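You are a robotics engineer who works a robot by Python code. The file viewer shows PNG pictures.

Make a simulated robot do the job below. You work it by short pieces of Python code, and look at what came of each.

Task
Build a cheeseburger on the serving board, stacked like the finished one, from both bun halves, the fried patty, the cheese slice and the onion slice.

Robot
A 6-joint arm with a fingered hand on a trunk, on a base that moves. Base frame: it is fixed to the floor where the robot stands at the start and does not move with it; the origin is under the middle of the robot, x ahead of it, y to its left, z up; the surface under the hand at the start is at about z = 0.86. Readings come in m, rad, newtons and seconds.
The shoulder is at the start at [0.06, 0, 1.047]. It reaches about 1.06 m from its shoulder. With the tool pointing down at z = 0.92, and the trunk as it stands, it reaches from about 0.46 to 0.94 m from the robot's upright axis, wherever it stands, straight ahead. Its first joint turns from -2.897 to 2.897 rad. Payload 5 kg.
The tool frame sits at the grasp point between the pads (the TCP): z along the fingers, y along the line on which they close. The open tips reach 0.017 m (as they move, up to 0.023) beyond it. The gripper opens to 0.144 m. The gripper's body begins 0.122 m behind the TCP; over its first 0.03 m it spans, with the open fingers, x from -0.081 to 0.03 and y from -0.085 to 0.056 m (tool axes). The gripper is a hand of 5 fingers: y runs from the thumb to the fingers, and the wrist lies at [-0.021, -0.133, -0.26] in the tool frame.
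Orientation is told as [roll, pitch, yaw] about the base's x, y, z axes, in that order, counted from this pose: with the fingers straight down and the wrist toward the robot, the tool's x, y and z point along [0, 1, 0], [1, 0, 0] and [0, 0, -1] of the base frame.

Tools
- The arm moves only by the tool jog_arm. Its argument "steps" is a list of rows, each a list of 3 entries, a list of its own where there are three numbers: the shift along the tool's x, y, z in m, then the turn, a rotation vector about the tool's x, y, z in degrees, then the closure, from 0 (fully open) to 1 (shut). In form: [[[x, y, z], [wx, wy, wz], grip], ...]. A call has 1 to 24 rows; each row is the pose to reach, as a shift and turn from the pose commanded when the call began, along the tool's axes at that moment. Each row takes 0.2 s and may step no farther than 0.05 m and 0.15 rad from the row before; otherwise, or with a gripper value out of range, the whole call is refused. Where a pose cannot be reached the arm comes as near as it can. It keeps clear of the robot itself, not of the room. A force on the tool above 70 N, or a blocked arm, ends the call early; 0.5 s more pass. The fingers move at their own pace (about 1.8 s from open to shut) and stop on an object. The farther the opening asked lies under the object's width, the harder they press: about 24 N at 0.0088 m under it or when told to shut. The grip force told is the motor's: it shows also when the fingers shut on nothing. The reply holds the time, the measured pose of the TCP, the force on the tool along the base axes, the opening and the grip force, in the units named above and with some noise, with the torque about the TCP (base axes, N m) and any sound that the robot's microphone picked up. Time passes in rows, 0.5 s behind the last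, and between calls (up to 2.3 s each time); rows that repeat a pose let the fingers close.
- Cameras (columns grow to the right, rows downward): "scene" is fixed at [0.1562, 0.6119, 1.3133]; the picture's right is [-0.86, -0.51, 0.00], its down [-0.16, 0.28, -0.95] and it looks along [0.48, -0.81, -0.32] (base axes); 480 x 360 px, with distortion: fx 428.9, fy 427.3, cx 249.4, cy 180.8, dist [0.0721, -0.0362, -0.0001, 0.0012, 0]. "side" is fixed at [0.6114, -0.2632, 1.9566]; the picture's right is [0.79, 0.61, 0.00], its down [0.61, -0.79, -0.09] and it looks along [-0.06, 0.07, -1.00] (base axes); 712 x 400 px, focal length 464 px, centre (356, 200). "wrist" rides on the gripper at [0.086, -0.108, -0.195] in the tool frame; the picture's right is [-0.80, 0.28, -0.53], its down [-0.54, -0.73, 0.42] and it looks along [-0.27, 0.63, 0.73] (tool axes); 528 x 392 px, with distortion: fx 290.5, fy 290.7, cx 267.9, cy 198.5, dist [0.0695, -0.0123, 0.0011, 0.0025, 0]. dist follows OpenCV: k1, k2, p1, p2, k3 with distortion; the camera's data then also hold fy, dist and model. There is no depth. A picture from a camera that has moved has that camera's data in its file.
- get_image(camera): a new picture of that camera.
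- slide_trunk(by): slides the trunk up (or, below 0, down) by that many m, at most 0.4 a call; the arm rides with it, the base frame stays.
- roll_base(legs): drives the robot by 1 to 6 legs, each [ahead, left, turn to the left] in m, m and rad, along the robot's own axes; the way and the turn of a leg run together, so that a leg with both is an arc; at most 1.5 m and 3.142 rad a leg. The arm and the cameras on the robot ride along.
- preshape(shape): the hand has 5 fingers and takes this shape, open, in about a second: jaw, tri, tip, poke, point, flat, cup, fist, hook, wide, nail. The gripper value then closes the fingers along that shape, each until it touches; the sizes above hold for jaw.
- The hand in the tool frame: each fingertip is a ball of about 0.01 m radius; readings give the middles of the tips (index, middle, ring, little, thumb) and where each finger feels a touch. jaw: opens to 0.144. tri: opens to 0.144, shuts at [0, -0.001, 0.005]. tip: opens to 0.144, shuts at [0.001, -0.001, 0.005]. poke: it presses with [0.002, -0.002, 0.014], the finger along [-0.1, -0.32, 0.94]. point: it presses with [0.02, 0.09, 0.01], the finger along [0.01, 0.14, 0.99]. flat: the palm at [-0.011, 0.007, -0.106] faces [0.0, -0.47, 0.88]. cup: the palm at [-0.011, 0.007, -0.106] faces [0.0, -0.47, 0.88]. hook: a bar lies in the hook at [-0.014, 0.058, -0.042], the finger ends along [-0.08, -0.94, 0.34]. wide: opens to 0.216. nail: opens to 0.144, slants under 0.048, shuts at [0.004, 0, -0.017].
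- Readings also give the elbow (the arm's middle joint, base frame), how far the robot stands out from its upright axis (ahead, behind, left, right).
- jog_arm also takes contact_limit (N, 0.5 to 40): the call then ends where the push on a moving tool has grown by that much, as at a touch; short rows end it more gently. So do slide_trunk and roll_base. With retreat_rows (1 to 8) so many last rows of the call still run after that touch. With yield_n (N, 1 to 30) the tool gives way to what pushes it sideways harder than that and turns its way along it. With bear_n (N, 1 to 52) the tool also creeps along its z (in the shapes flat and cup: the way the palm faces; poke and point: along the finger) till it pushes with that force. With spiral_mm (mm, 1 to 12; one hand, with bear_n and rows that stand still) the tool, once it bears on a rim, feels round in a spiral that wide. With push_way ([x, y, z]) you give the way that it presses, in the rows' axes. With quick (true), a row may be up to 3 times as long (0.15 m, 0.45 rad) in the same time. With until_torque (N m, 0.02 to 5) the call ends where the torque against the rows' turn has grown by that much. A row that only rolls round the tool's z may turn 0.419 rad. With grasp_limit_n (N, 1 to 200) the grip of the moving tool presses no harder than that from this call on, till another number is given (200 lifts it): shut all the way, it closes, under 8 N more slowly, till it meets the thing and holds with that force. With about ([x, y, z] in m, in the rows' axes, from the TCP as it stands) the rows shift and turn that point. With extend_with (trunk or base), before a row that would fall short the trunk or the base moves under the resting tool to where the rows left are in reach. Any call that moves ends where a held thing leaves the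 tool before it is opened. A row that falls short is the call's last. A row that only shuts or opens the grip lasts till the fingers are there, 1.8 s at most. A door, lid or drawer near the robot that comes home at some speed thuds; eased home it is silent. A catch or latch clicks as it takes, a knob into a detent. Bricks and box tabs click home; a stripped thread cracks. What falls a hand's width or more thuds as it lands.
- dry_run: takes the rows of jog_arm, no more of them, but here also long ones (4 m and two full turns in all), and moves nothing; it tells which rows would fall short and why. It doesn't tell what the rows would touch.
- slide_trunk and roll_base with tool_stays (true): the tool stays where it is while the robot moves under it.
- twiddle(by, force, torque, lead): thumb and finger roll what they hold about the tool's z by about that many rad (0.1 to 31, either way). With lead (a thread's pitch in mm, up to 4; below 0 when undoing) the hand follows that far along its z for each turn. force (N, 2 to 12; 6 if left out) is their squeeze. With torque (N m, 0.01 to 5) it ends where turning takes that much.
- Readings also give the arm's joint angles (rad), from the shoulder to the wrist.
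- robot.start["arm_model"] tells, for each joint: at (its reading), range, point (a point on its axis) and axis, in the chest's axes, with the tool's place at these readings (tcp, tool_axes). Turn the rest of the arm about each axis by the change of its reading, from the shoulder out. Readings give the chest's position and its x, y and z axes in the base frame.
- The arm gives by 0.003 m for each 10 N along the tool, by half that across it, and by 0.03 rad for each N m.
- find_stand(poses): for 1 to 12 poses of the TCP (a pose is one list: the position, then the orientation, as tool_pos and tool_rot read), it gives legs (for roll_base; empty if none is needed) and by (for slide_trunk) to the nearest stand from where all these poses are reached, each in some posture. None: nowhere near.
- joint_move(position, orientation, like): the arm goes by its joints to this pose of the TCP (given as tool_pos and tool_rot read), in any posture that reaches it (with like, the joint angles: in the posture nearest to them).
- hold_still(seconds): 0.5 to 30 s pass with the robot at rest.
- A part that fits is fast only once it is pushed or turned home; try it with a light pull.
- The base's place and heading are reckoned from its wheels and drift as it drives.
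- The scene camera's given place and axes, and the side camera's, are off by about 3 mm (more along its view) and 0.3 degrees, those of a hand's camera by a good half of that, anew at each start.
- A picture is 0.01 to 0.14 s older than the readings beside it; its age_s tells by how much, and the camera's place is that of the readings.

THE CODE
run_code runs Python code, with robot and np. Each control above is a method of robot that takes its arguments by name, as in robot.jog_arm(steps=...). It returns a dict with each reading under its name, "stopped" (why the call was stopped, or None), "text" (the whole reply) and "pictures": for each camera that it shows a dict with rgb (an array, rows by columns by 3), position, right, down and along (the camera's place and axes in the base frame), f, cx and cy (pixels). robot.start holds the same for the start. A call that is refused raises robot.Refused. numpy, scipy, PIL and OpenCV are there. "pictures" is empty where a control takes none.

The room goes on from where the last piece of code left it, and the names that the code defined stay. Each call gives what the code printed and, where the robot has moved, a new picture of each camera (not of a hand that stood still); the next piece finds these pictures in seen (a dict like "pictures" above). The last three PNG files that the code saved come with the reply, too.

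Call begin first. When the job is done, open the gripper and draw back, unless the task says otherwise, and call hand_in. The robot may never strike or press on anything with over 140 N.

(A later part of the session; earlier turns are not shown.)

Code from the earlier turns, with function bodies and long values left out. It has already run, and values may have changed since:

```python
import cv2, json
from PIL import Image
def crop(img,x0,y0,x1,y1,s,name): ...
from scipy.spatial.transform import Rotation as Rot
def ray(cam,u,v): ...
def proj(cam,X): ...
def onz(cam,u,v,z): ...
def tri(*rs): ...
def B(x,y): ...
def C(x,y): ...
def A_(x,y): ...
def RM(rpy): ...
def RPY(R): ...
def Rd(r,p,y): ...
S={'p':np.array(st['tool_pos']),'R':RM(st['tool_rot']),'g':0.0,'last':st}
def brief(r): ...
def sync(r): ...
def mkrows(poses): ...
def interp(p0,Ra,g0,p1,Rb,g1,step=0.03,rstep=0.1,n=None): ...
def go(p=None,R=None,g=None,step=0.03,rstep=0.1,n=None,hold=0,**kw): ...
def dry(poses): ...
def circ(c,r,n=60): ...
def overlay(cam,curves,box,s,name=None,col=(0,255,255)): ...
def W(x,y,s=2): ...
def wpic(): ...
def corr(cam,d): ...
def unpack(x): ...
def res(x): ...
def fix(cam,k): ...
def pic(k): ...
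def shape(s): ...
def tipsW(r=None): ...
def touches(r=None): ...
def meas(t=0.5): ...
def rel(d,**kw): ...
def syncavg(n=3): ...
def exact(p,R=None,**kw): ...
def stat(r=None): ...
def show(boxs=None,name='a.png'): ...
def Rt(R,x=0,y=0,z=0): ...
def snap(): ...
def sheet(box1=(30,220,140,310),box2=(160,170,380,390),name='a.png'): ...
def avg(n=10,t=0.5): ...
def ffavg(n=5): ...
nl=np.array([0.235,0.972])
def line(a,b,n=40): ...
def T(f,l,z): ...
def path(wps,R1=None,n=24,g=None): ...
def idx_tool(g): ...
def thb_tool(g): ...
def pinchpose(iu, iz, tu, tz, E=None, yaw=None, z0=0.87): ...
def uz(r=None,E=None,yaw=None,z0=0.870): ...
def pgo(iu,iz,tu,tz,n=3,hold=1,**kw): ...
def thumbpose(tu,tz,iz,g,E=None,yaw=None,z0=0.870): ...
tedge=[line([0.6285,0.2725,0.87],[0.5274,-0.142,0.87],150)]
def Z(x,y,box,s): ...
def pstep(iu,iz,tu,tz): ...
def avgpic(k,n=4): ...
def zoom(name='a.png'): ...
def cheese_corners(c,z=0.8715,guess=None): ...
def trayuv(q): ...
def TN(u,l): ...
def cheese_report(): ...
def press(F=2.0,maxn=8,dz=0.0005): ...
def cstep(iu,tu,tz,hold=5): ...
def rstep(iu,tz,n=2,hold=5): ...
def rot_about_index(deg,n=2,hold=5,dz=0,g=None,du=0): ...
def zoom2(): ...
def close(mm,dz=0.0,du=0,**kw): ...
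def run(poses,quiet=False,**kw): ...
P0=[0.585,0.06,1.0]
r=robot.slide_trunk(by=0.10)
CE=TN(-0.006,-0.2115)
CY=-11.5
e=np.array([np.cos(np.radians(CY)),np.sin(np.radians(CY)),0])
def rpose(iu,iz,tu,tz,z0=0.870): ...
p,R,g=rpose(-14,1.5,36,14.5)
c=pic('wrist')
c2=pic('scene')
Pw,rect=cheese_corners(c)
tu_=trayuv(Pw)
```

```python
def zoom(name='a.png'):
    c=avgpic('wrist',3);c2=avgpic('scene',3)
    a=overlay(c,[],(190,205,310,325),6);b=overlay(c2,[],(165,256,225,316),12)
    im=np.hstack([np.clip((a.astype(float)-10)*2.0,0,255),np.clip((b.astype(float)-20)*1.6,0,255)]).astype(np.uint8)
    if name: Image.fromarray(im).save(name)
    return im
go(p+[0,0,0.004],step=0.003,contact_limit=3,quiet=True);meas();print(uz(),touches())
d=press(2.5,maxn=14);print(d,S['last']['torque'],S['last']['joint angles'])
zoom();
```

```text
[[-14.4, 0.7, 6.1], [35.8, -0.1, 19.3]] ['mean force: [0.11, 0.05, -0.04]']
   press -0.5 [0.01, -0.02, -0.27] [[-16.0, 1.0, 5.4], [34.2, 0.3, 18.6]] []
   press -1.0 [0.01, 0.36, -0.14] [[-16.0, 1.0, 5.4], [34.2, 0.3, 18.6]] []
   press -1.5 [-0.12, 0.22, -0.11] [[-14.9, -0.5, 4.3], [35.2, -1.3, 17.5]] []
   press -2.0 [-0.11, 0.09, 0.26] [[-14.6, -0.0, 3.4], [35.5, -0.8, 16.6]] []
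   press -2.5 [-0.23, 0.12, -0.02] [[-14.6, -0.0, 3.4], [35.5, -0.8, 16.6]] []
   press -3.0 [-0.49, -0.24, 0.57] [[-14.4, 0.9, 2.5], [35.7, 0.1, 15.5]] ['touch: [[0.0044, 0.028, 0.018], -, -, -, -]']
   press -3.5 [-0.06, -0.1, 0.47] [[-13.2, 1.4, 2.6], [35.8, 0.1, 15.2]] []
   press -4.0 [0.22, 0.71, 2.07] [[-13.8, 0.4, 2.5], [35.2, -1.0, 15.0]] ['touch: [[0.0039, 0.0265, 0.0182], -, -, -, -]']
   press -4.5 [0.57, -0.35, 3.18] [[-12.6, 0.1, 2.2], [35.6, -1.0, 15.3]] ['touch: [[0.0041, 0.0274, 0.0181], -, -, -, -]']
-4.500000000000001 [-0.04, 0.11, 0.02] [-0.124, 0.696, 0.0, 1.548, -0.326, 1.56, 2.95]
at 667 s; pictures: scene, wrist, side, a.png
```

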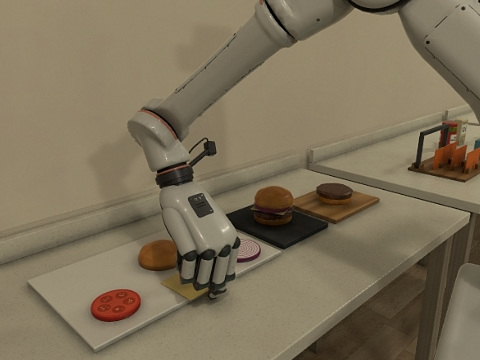

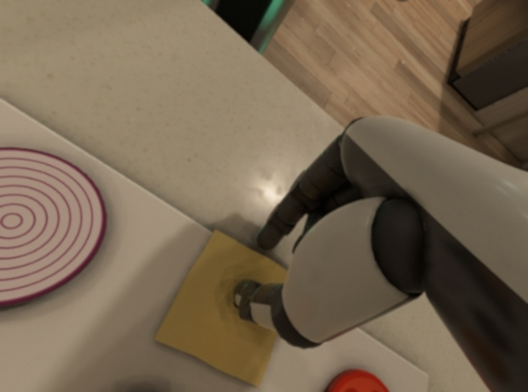

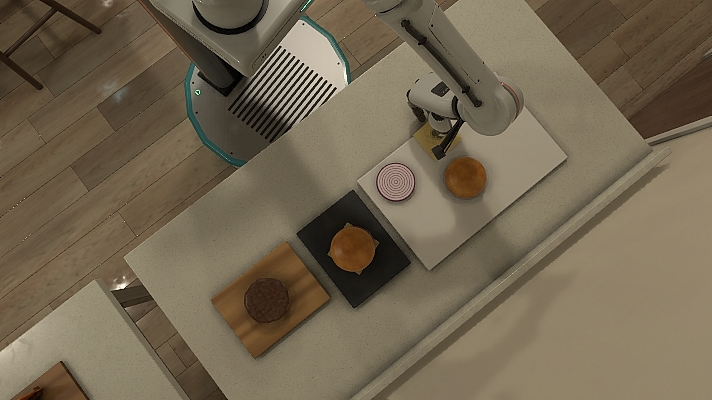

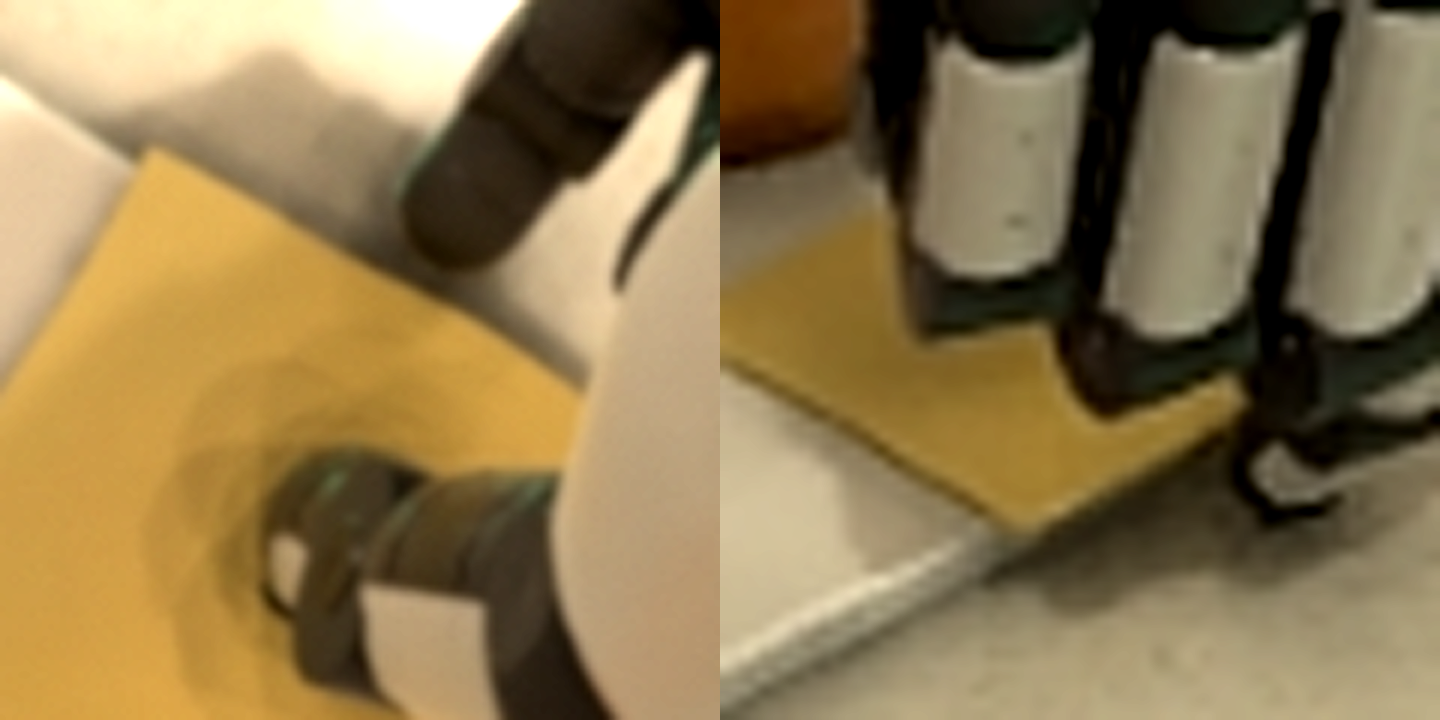

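```python
def rot_about(k,deg,n=1,hold=5,dz=0,g=None,du=0,**kw):
    it=np.array(S['last']['fingertips'][k]);it[0]=0;it[2]=0.0058 if k==0 else 0.0038
    I0=S['p']+S['R']@it;ps=[]
    for j in range(1,n+1):
        R=Rt(S['R'],x=deg*j/n);ps.append((I0+(np.array([0,0,dz])+e*du)*j/n-R@it,R,S['g'] if g is None else g))
    r=run(ps+[ps[-1]]*hold,quiet=True,**kw);print('rot',np.round(np.degrees(r['tool_rot']),1),uz(),r['gripper_width'],r['finger_force'],r['torque'],touches());return r
for k in range(4):
    r=rot_about(0,-0.8,dz=0.0003 if k<2 else 0.0002)
    if not any('touch' in t for t in touches()) and r['mean force'][2]>1.5: break
zoom();
```

```text
rot [  0.2  11.8 168.3] [[-13.5, 0.1, 1.7], [35.7, -1.1, 15.1]] 0.0289 0.1 [-0.01, 0.06, 0.0] ['mean force: [0.69, -0.01, 2.7]', 'touch: [[0.0032, 0.0272, 0.0182], -, -, -, -]']
rot [  0.2  10.9 168.4] [[-13.7, -0.1, 1.5], [35.1, -0.1, 14.2]] 0.0305 0.1 [0.01, -0.01, -0.03] ['mean force: [0.53, 0.04, 3.47]', 'touch: [[0.0041, 0.0282, 0.0182], -, -, -, -]']
rot [  0.3  10.5 168.9] [[-14.1, 0.3, 2.4], [34.9, 0.3, 13.0]] 0.0275 0.1 [-0.01, -0.18, -0.05] ['mean force: [-0.73, -0.88, 4.15]']
at 671 s; pictures: scene, wrist, side, a.png
```

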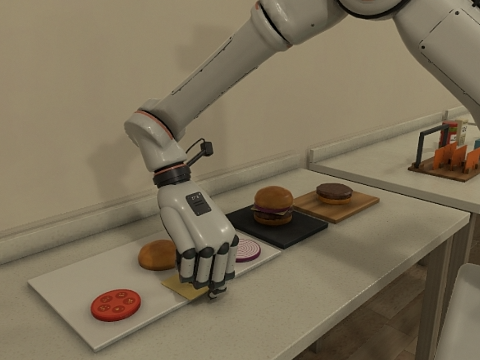

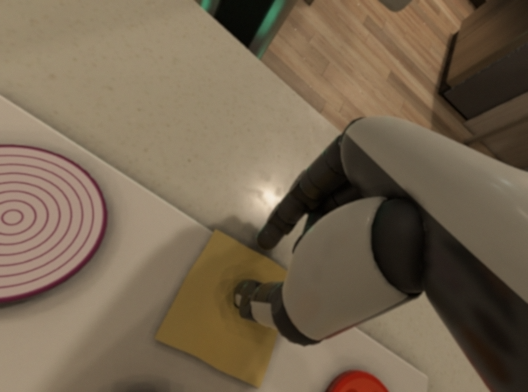

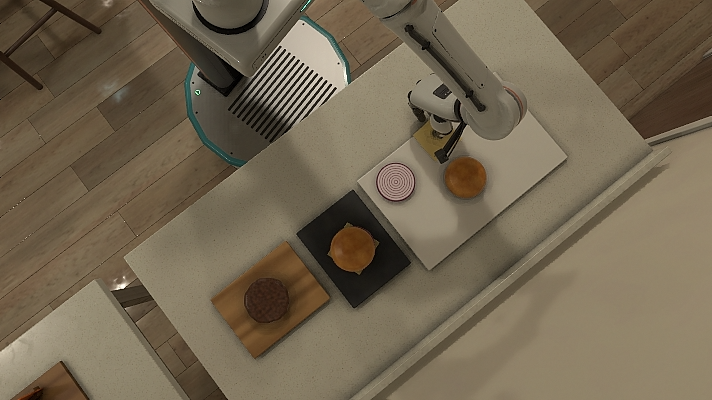

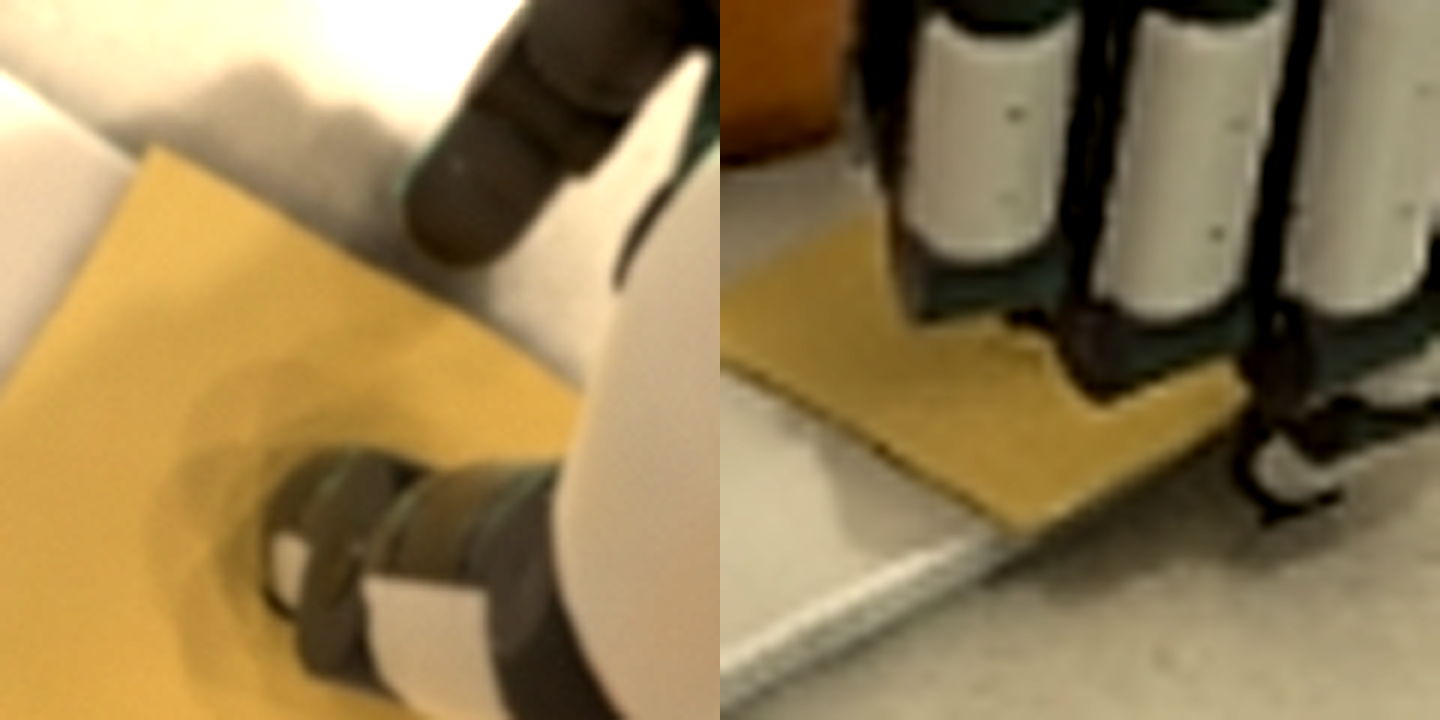

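```python
rel([0,0,0.002],n=1,quiet=True);rel(e*0.0045,n=3,quiet=True);rel([0,0,-0.0015],n=2,hold=5,quiet=True);print(uz(),touches(),S['last']['torque'])
press(2.2);IM=[zoom(None)]
close(3.5,dz=0.0001,grasp_limit_n=2);print(S['last']['torque']);IM.append(zoom(None))
Image.fromarray(np.vstack(IM)).save('a.png')
```

```text
[[-7.5, 0.6, 2.4], [41.8, 0.8, 13.1]] ['mean force: [-0.54, 0.23, 2.91]'] [-0.01, -0.1, 0.01]
0.817 [[-7.5, -0.1, 3.1], [40.2, 2.0, 12.6]] 0.0306 2.0 ['mean force: [0.98, -0.17, 2.6]']
[-0.01, -0.14, 0.01]
at 676 s; pictures: scene, wrist, side, a.png
```

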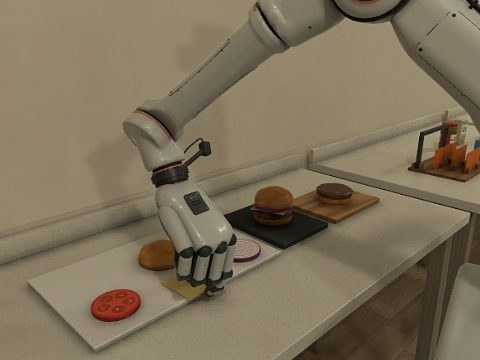

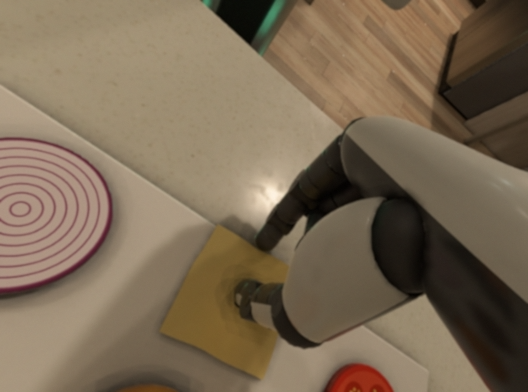

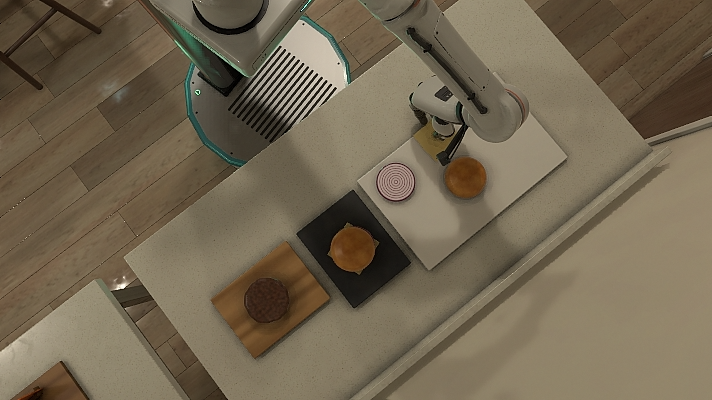

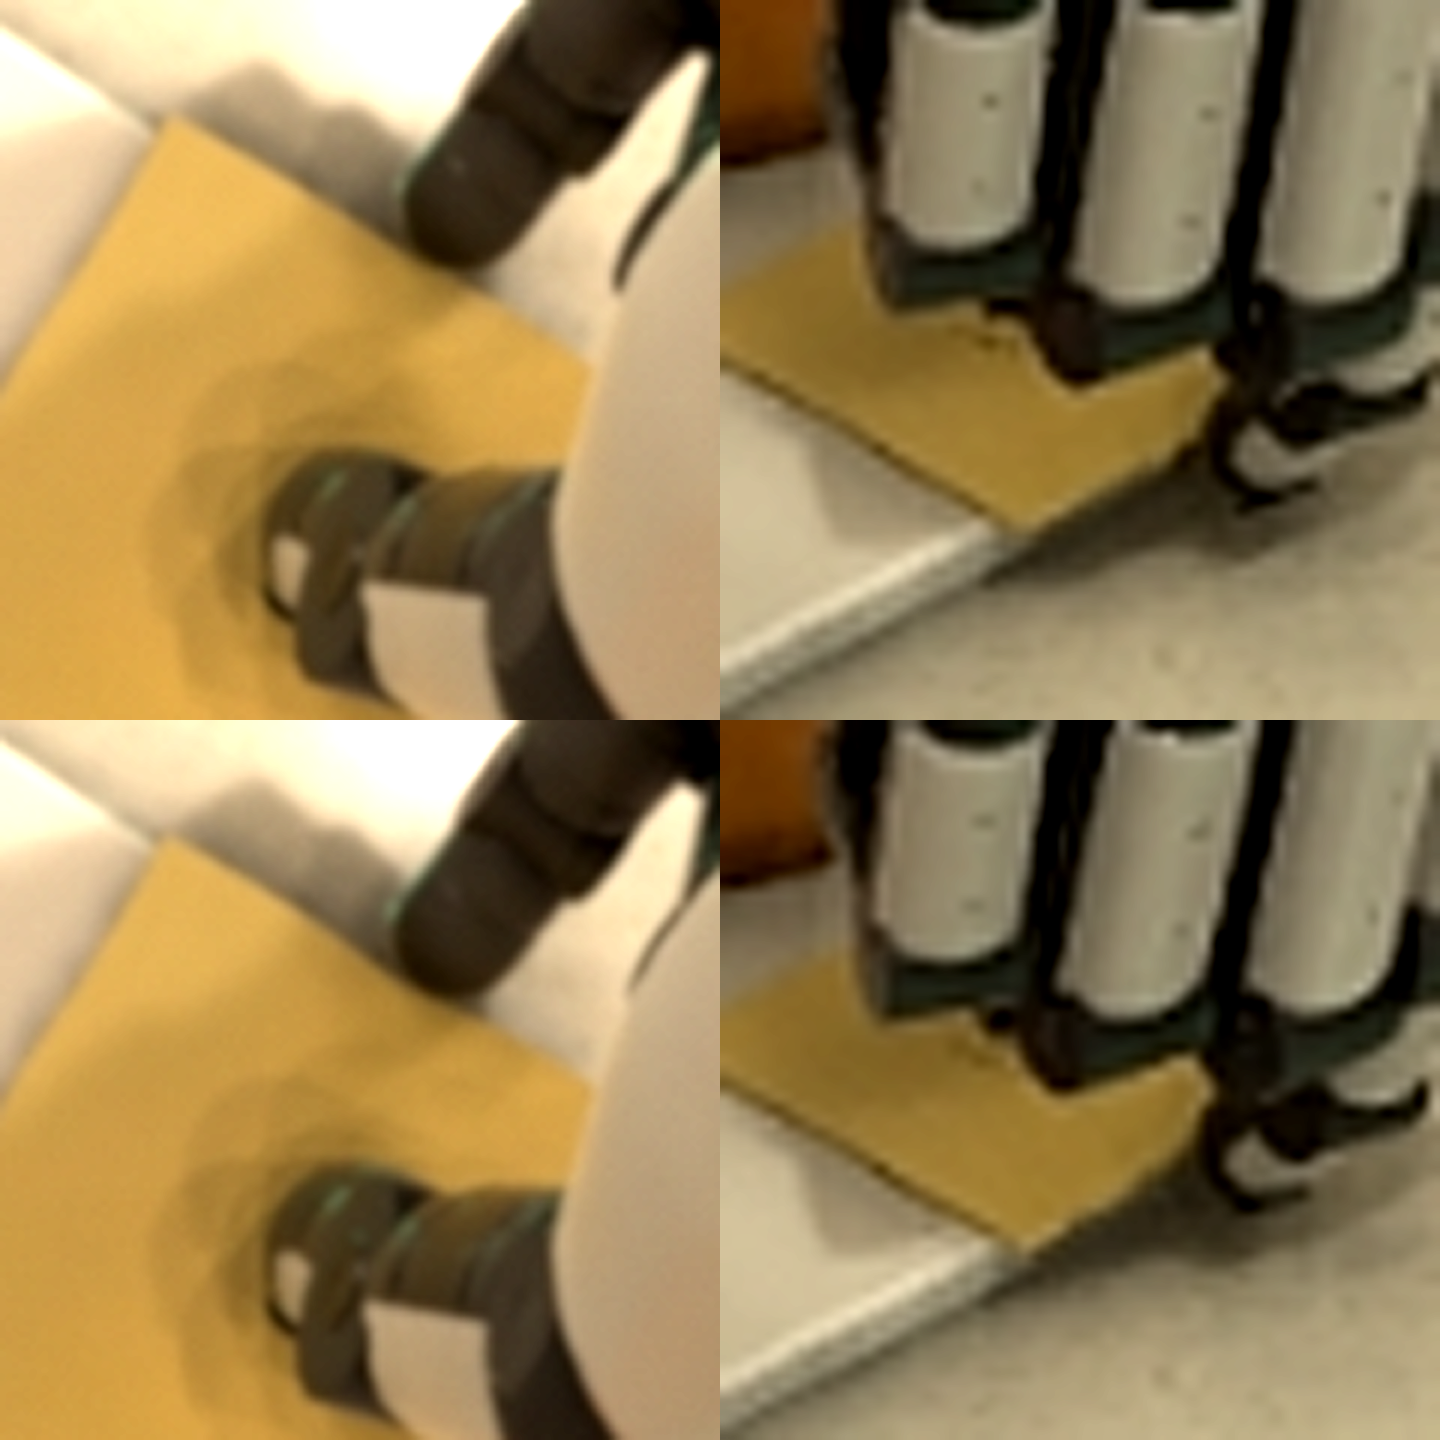

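```python
def rot_nail(deg,n=2,hold=5,dz=0,g=None,du=0,**kw):
    it=np.array([0,S['last']['fingertips'][4][1]-0.005,0.0175])
    I0=S['p']+S['R']@it;ps=[]
    for j in range(1,n+1):
        R=Rt(S['R'],x=deg*j/n);ps.append((I0+(np.array([0,0,dz])+e*du)*j/n-R@it,R,S['g'] if g is None else g))
    r=run(ps+[ps[-1]]*hold,quiet=True,**kw);print('rot',np.round(np.degrees(r['tool_rot']),1),uz(),r['gripper_width'],r['finger_force'],r['torque'],touches(),r['joint angles'][5:]);return r
IM=[]
for k in range(2):
    r=rot_nail(-6);IM.append(zoom(None))
    if r['stopped']: break
Image.fromarray(np.vstack(IM)).save('a.png')
```

```text
rot [  0.3   4.4 168.4] [[-6.2, 0.1, 10.5], [37.9, 1.1, 15.3]] 0.0289 2.1 [-0.01, -0.04, -0.01] ['mean force: [0.23, 0.37, 2.41]'] [1.834, 2.815]
rot [  0.   -1.6 168.4] [[-5.7, 0.0, 14.5], [38.7, 0.9, 14.7]] 0.0289 1.7 [-0.03, -0.02, 0.0] ['mean force: [0.17, -0.13, 1.84]'] [2.044, 2.7]
at 679 s; pictures: scene, wrist, side, a.png
```

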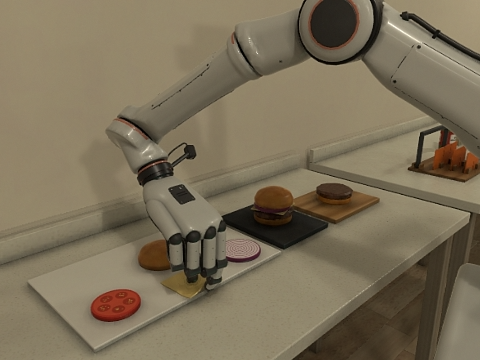

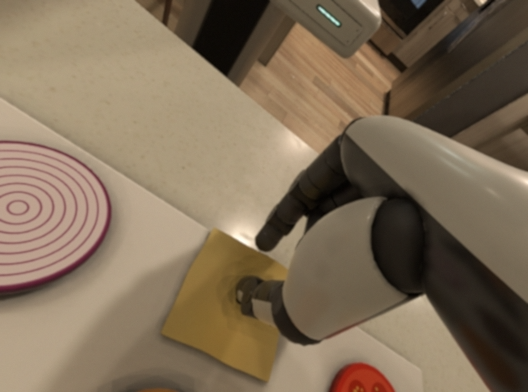

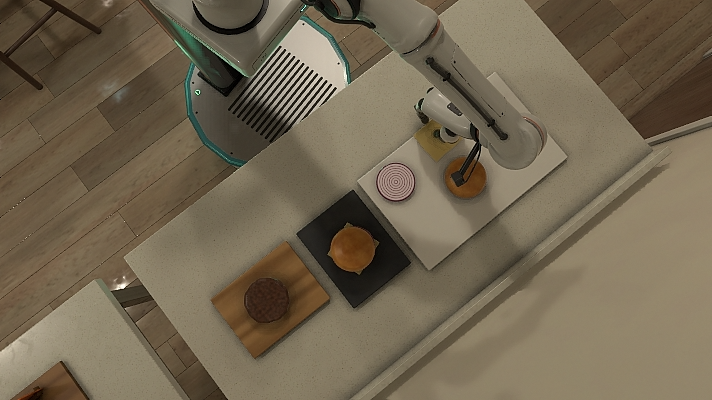

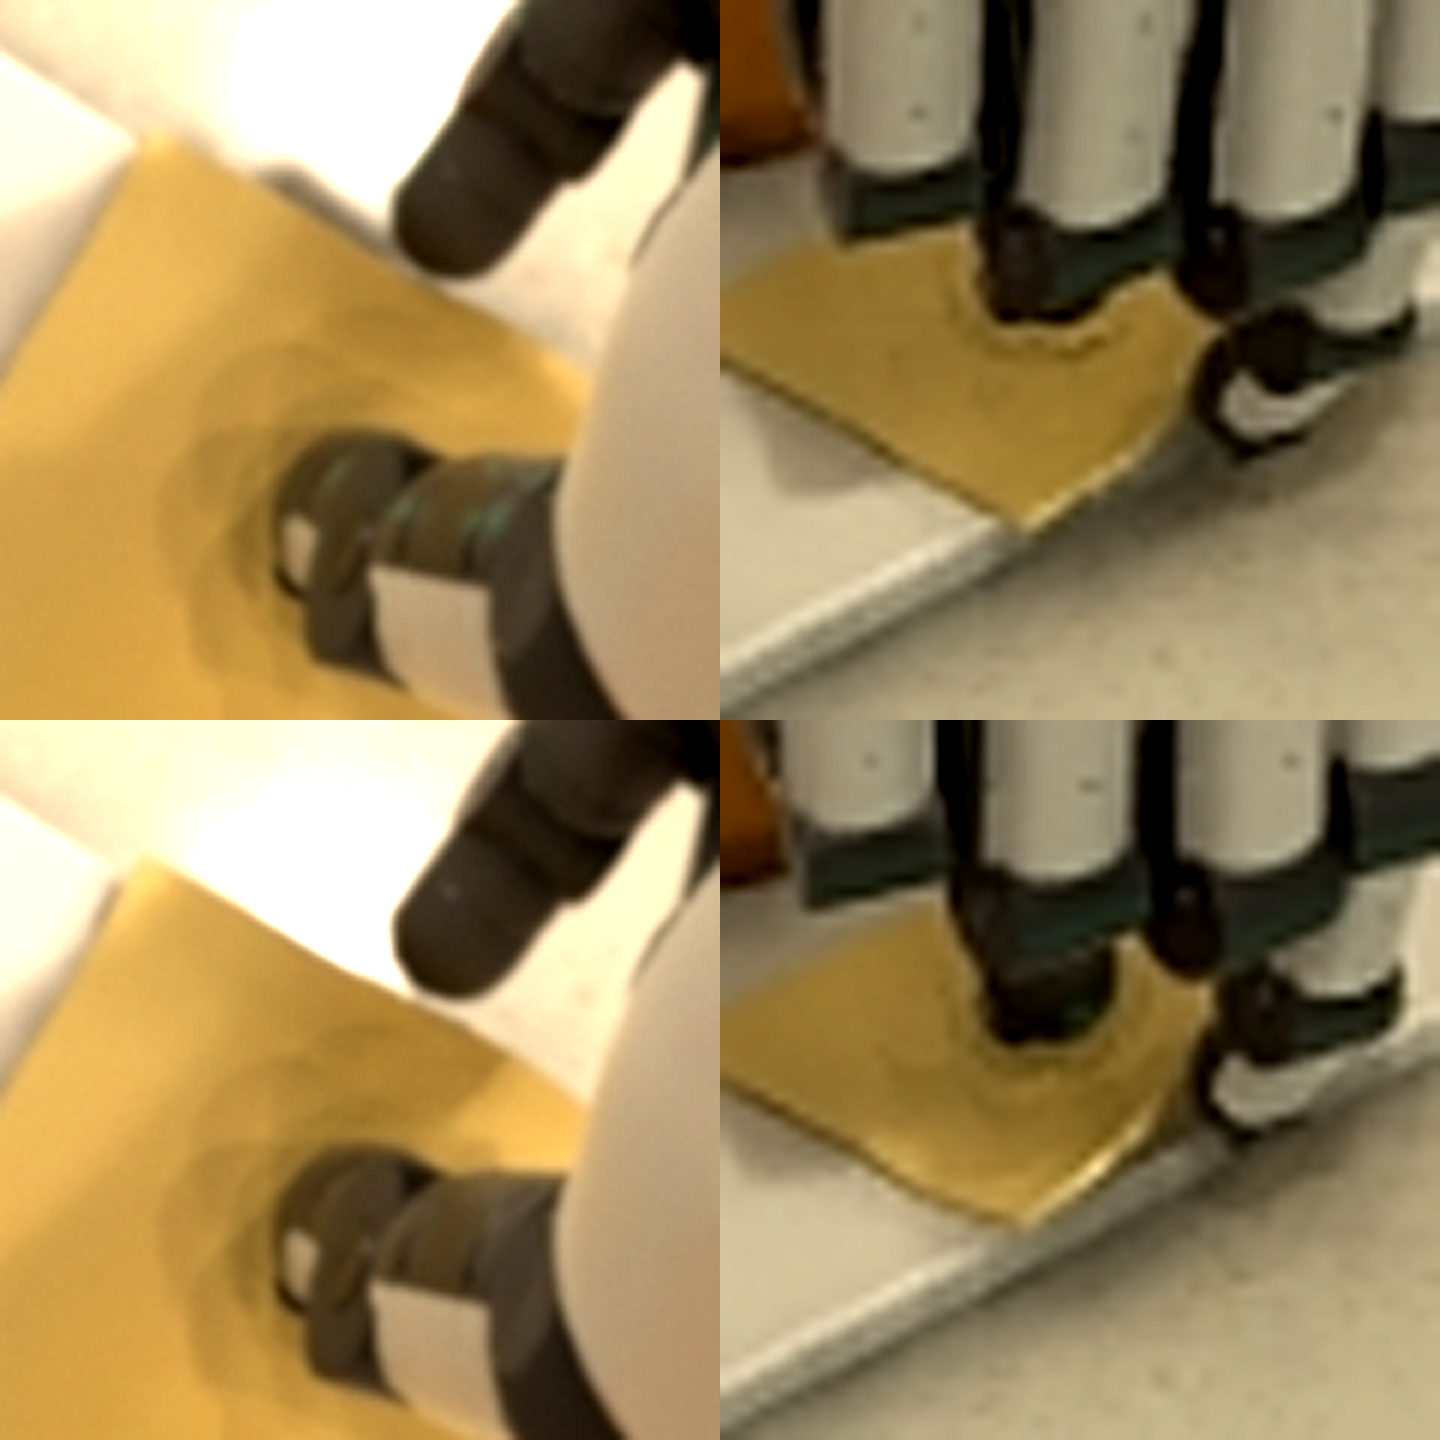

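```python
IM=[]
r=rot_nail(-8,dz=-0.0005);IM.append(zoom(None))
if not r['stopped']:
    close(4,dz=-0.0003,grasp_limit_n=3.5);IM.append(zoom(None))
Image.fromarray(np.vstack(IM)).save('a.png')
```

```text
!! stopped/err stopped in row 3: the held thing left the tool; the commanded pose is now the measured one 0.0031 0.072
rot [  0.2  -5.9 168.6] [[-6.5, 1.7, 19.2], [38.8, 1.4, 15.6]] 0.0249 1.9 [-0.01, 0.02, -0.02] [] [2.215, 2.604]
at 680 s; pictures: scene, wrist, side, a.png
```

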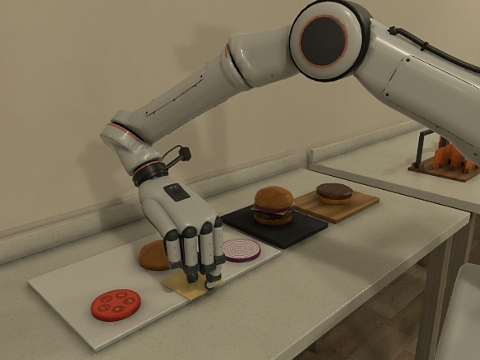

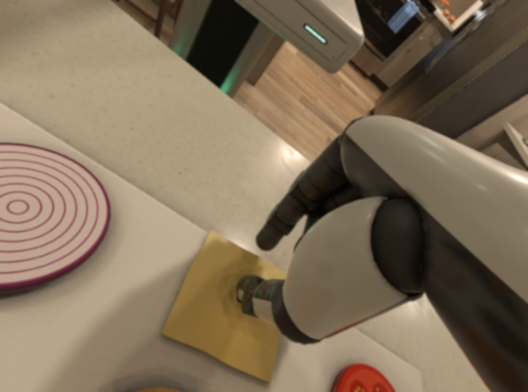

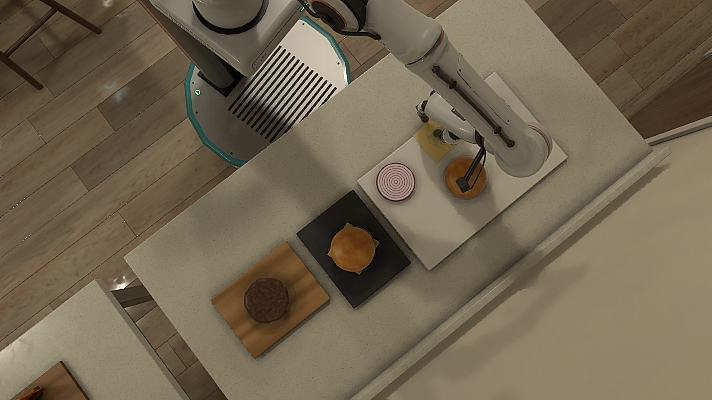

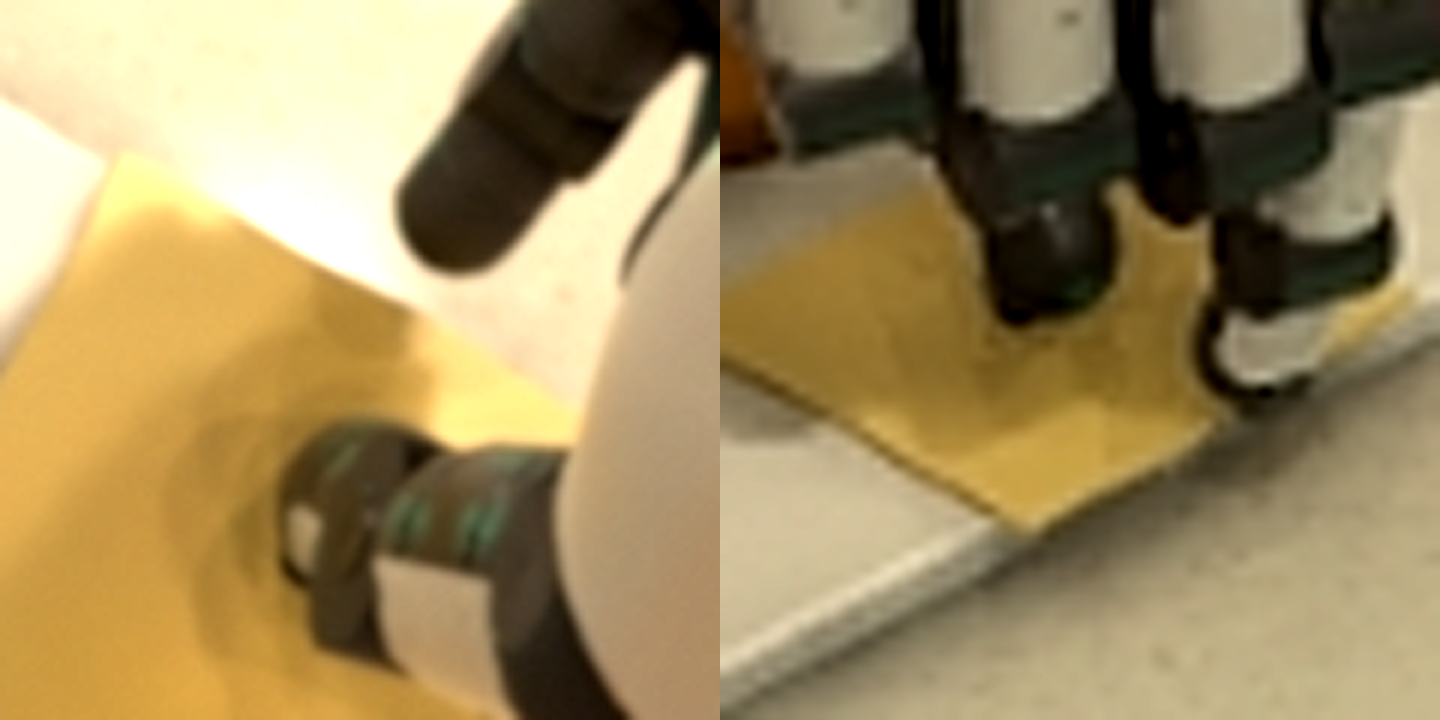

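```python
import inspect
from PIL import Image
for k in ['scene','side','wrist']:
    r=robot.get_image(camera=k)
    Image.fromarray(r['pictures'][k]['rgb']).resize((r['pictures'][k]['rgb'].shape[1]*2,r['pictures'][k]['rgb'].shape[0]*2),Image.LANCZOS).save(f'/tmp/{k}.png')
print(r['text'])
```

```text
taken
at 680 s; pictures: scene.png, side.png, wrist.png
```

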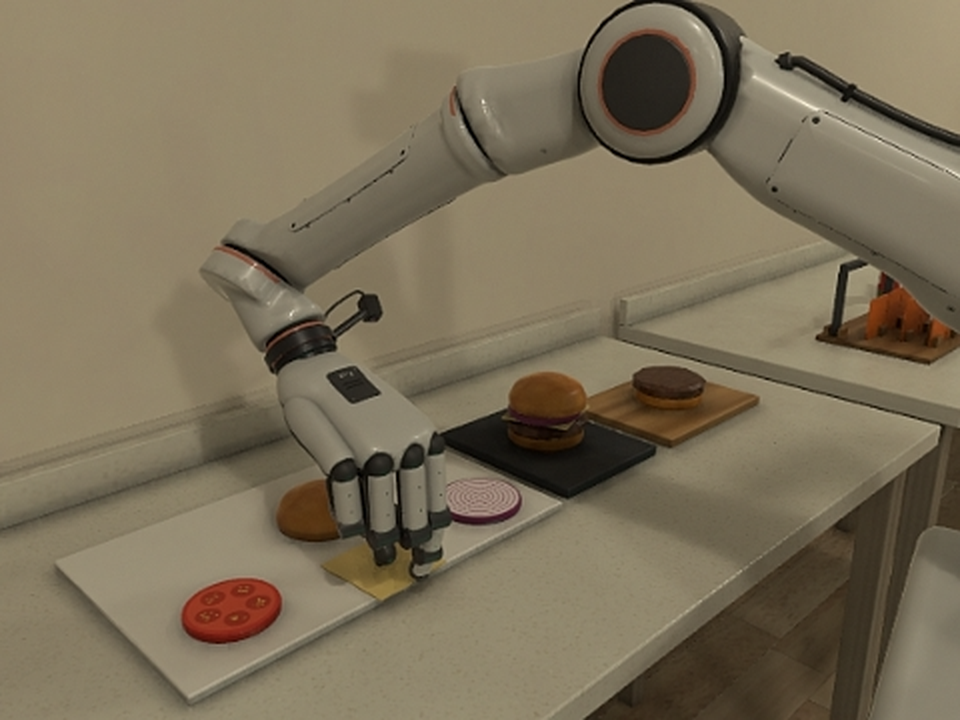

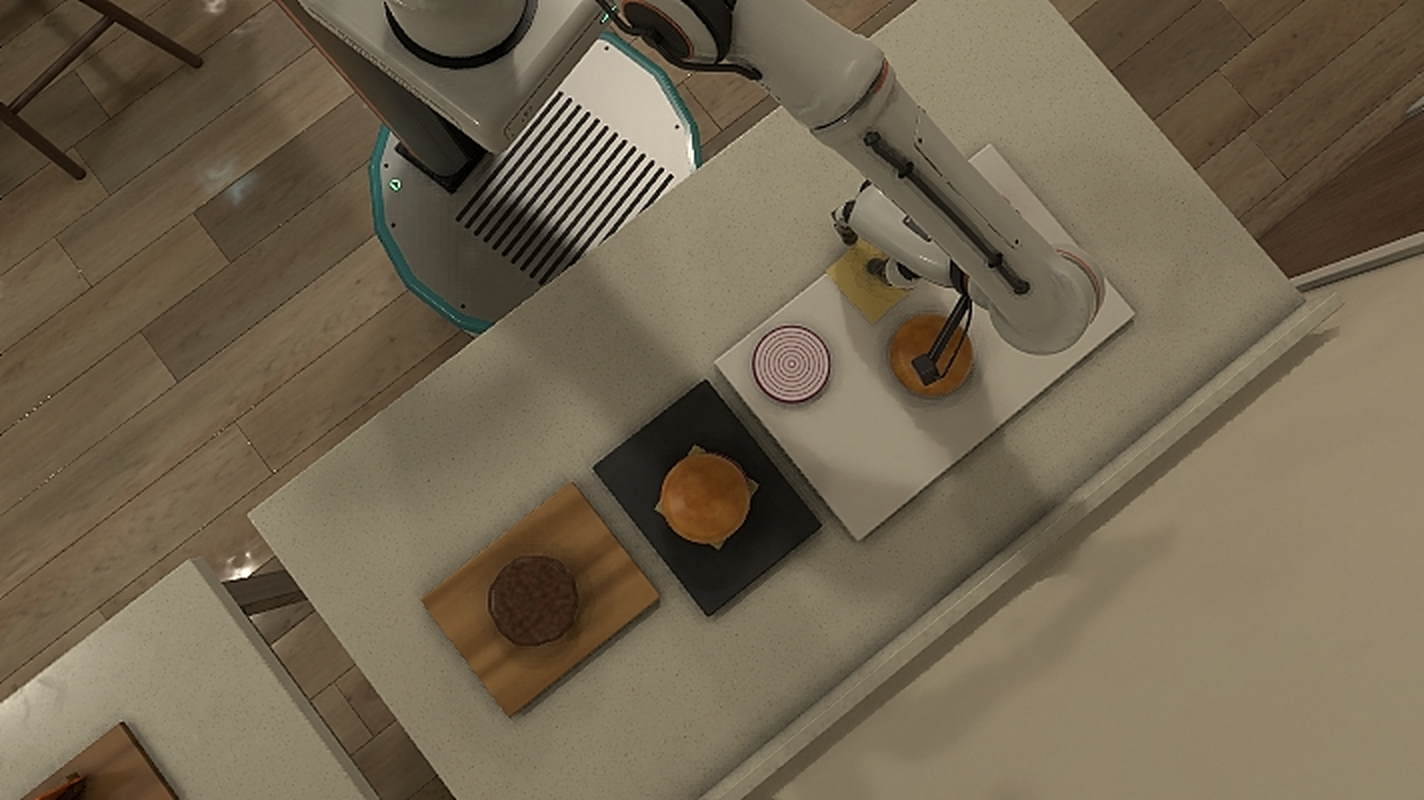

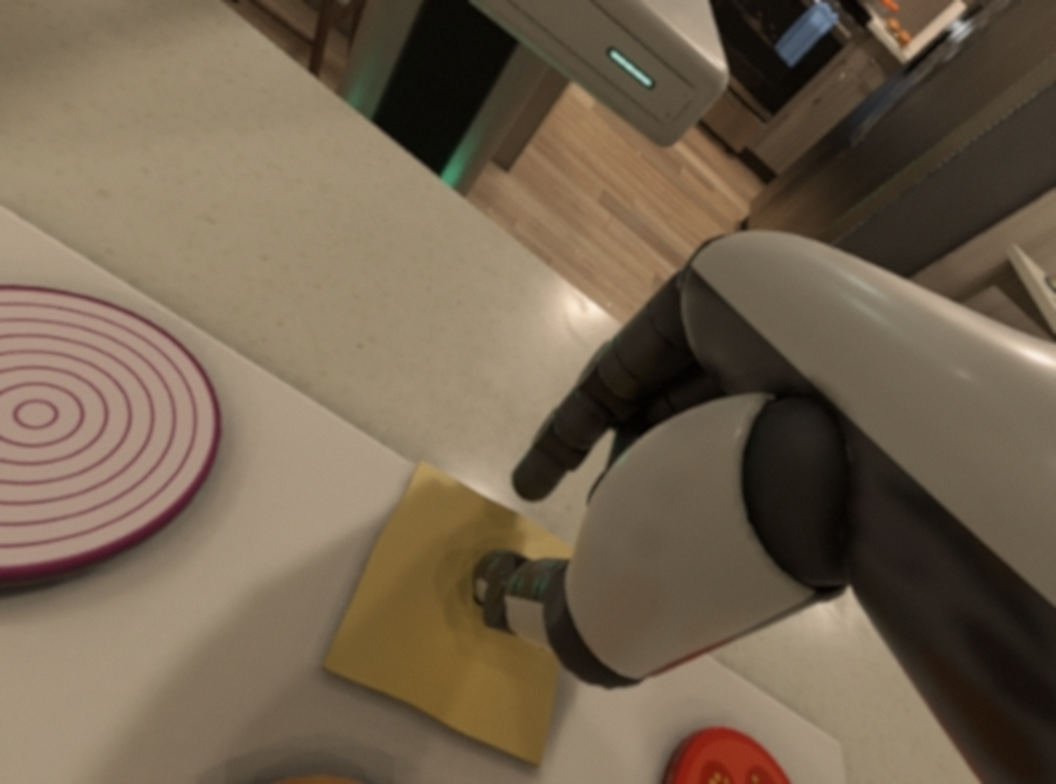

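```python
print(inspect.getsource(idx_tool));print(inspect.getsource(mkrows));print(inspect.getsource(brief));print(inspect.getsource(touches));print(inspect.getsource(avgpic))
print(CE,CY,e)
r=meas();print(r['text'])
p,R,g=rpose(-18,25,42,36)
go(S['p']+[0,0,0.012],quiet=True,n=2)
go(p,R,g,n=4,hold=3)
print(uz())
c=avgpic('wrist',3)
Pw,rect=cheese_corners(c)
l_=np.array([-e[1],e[0]])
q=np.c_[(Pw-CE)@e[:2],(Pw-CE)@l_]*1000
import matplotlib;matplotlib.use('Agg')
import matplotlib.pyplot as plt
plt.figure(figsize=(7,7));plt.plot(q[:,0],q[:,1],'.');
tq=np.array([TN(0,-0.15),TN(0,-0.28)]);tq=np.c_[(tq-CE)@e[:2],(tq-CE)@l_]*1000;plt.plot(tq[:,0],tq[:,1]);plt.axis('equal');plt.grid();plt.savefig('a.png')
```

```text
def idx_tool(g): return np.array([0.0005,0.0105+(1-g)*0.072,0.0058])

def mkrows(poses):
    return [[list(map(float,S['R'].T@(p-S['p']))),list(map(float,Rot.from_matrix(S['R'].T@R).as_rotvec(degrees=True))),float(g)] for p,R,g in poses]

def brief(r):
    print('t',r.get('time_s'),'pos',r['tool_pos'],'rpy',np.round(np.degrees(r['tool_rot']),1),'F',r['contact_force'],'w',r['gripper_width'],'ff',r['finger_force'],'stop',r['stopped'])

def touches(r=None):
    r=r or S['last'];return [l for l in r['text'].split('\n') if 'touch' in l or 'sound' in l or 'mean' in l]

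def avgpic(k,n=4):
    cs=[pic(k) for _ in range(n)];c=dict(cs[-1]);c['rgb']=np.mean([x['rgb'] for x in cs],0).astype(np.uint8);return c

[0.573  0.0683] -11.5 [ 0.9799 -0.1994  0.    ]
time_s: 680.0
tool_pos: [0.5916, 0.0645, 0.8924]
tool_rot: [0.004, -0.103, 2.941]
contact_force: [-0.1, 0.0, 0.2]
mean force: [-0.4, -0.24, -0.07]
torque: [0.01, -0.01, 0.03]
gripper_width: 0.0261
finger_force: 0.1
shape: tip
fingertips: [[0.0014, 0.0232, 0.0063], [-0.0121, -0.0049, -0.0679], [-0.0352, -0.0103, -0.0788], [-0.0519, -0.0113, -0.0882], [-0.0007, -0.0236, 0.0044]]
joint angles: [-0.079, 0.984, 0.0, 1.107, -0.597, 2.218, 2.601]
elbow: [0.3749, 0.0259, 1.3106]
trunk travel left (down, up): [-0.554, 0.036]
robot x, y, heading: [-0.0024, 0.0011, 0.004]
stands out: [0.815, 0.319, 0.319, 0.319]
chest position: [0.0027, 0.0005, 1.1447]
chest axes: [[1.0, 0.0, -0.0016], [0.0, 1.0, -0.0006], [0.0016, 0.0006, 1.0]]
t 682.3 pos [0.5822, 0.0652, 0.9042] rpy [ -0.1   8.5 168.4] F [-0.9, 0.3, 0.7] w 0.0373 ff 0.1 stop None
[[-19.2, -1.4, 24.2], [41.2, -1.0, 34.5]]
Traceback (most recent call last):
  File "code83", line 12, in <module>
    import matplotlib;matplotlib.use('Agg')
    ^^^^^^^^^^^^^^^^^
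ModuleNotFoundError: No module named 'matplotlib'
at 682 s; pictures: scene, wrist, side
```

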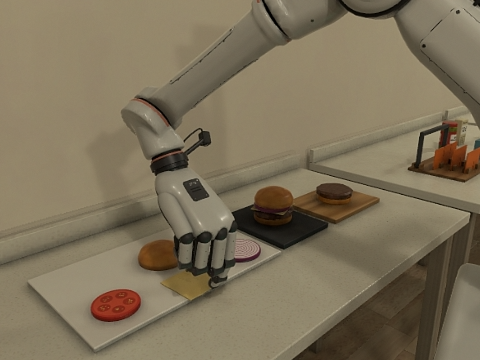

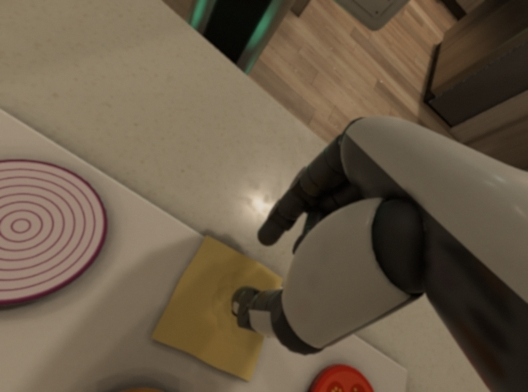

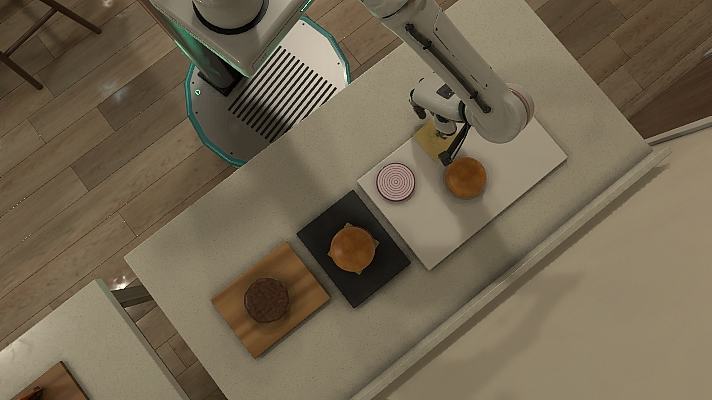

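```python
def ortho(c,u0=-30,u1=100,l0=-60,l1=60,z=0.8715,s=7,name=None):
    U,L=np.meshgrid(np.arange(u0,u1,1/s),np.arange(l1,l0,-1/s))
    l_=np.array([-e[1],e[0]])
    P=np.c_[CE+np.outer(U.ravel()/1000,e[:2])+np.outer(L.ravel()/1000,l_),np.full(U.size,z)]
    q=proj(c,P).reshape(*U.shape,2).astype(np.float32)
    im=cv2.remap(c['rgb'],q[...,0],q[...,1],cv2.INTER_CUBIC)
    im=np.clip(im*1.4,0,255).astype(np.uint8)
    for u in range(-20,u1,20): cv2.line(im,(int((u-u0)*s),0),(int((u-u0)*s),im.shape[0]),(0,255,255) if u==0 else (90,90,200),1)
    for l in range(-40,l1,20): cv2.line(im,(0,int((l1-l)*s)),(im.shape[1],int((l1-l)*s)),(0,255,255) if l==0 else (90,90,200),1)
    if name: Image.fromarray(im).save(name)
    return im
a=ortho(c,s=6);b=ortho(avgpic('scene',3),s=6)
Image.fromarray(np.hstack([a,b])).save('a.png')
Image.fromarray(overlay(c,[],(130,170,330,390),4)).save('b.png')
```

```text
at 682 s; pictures: a.png, b.png
```

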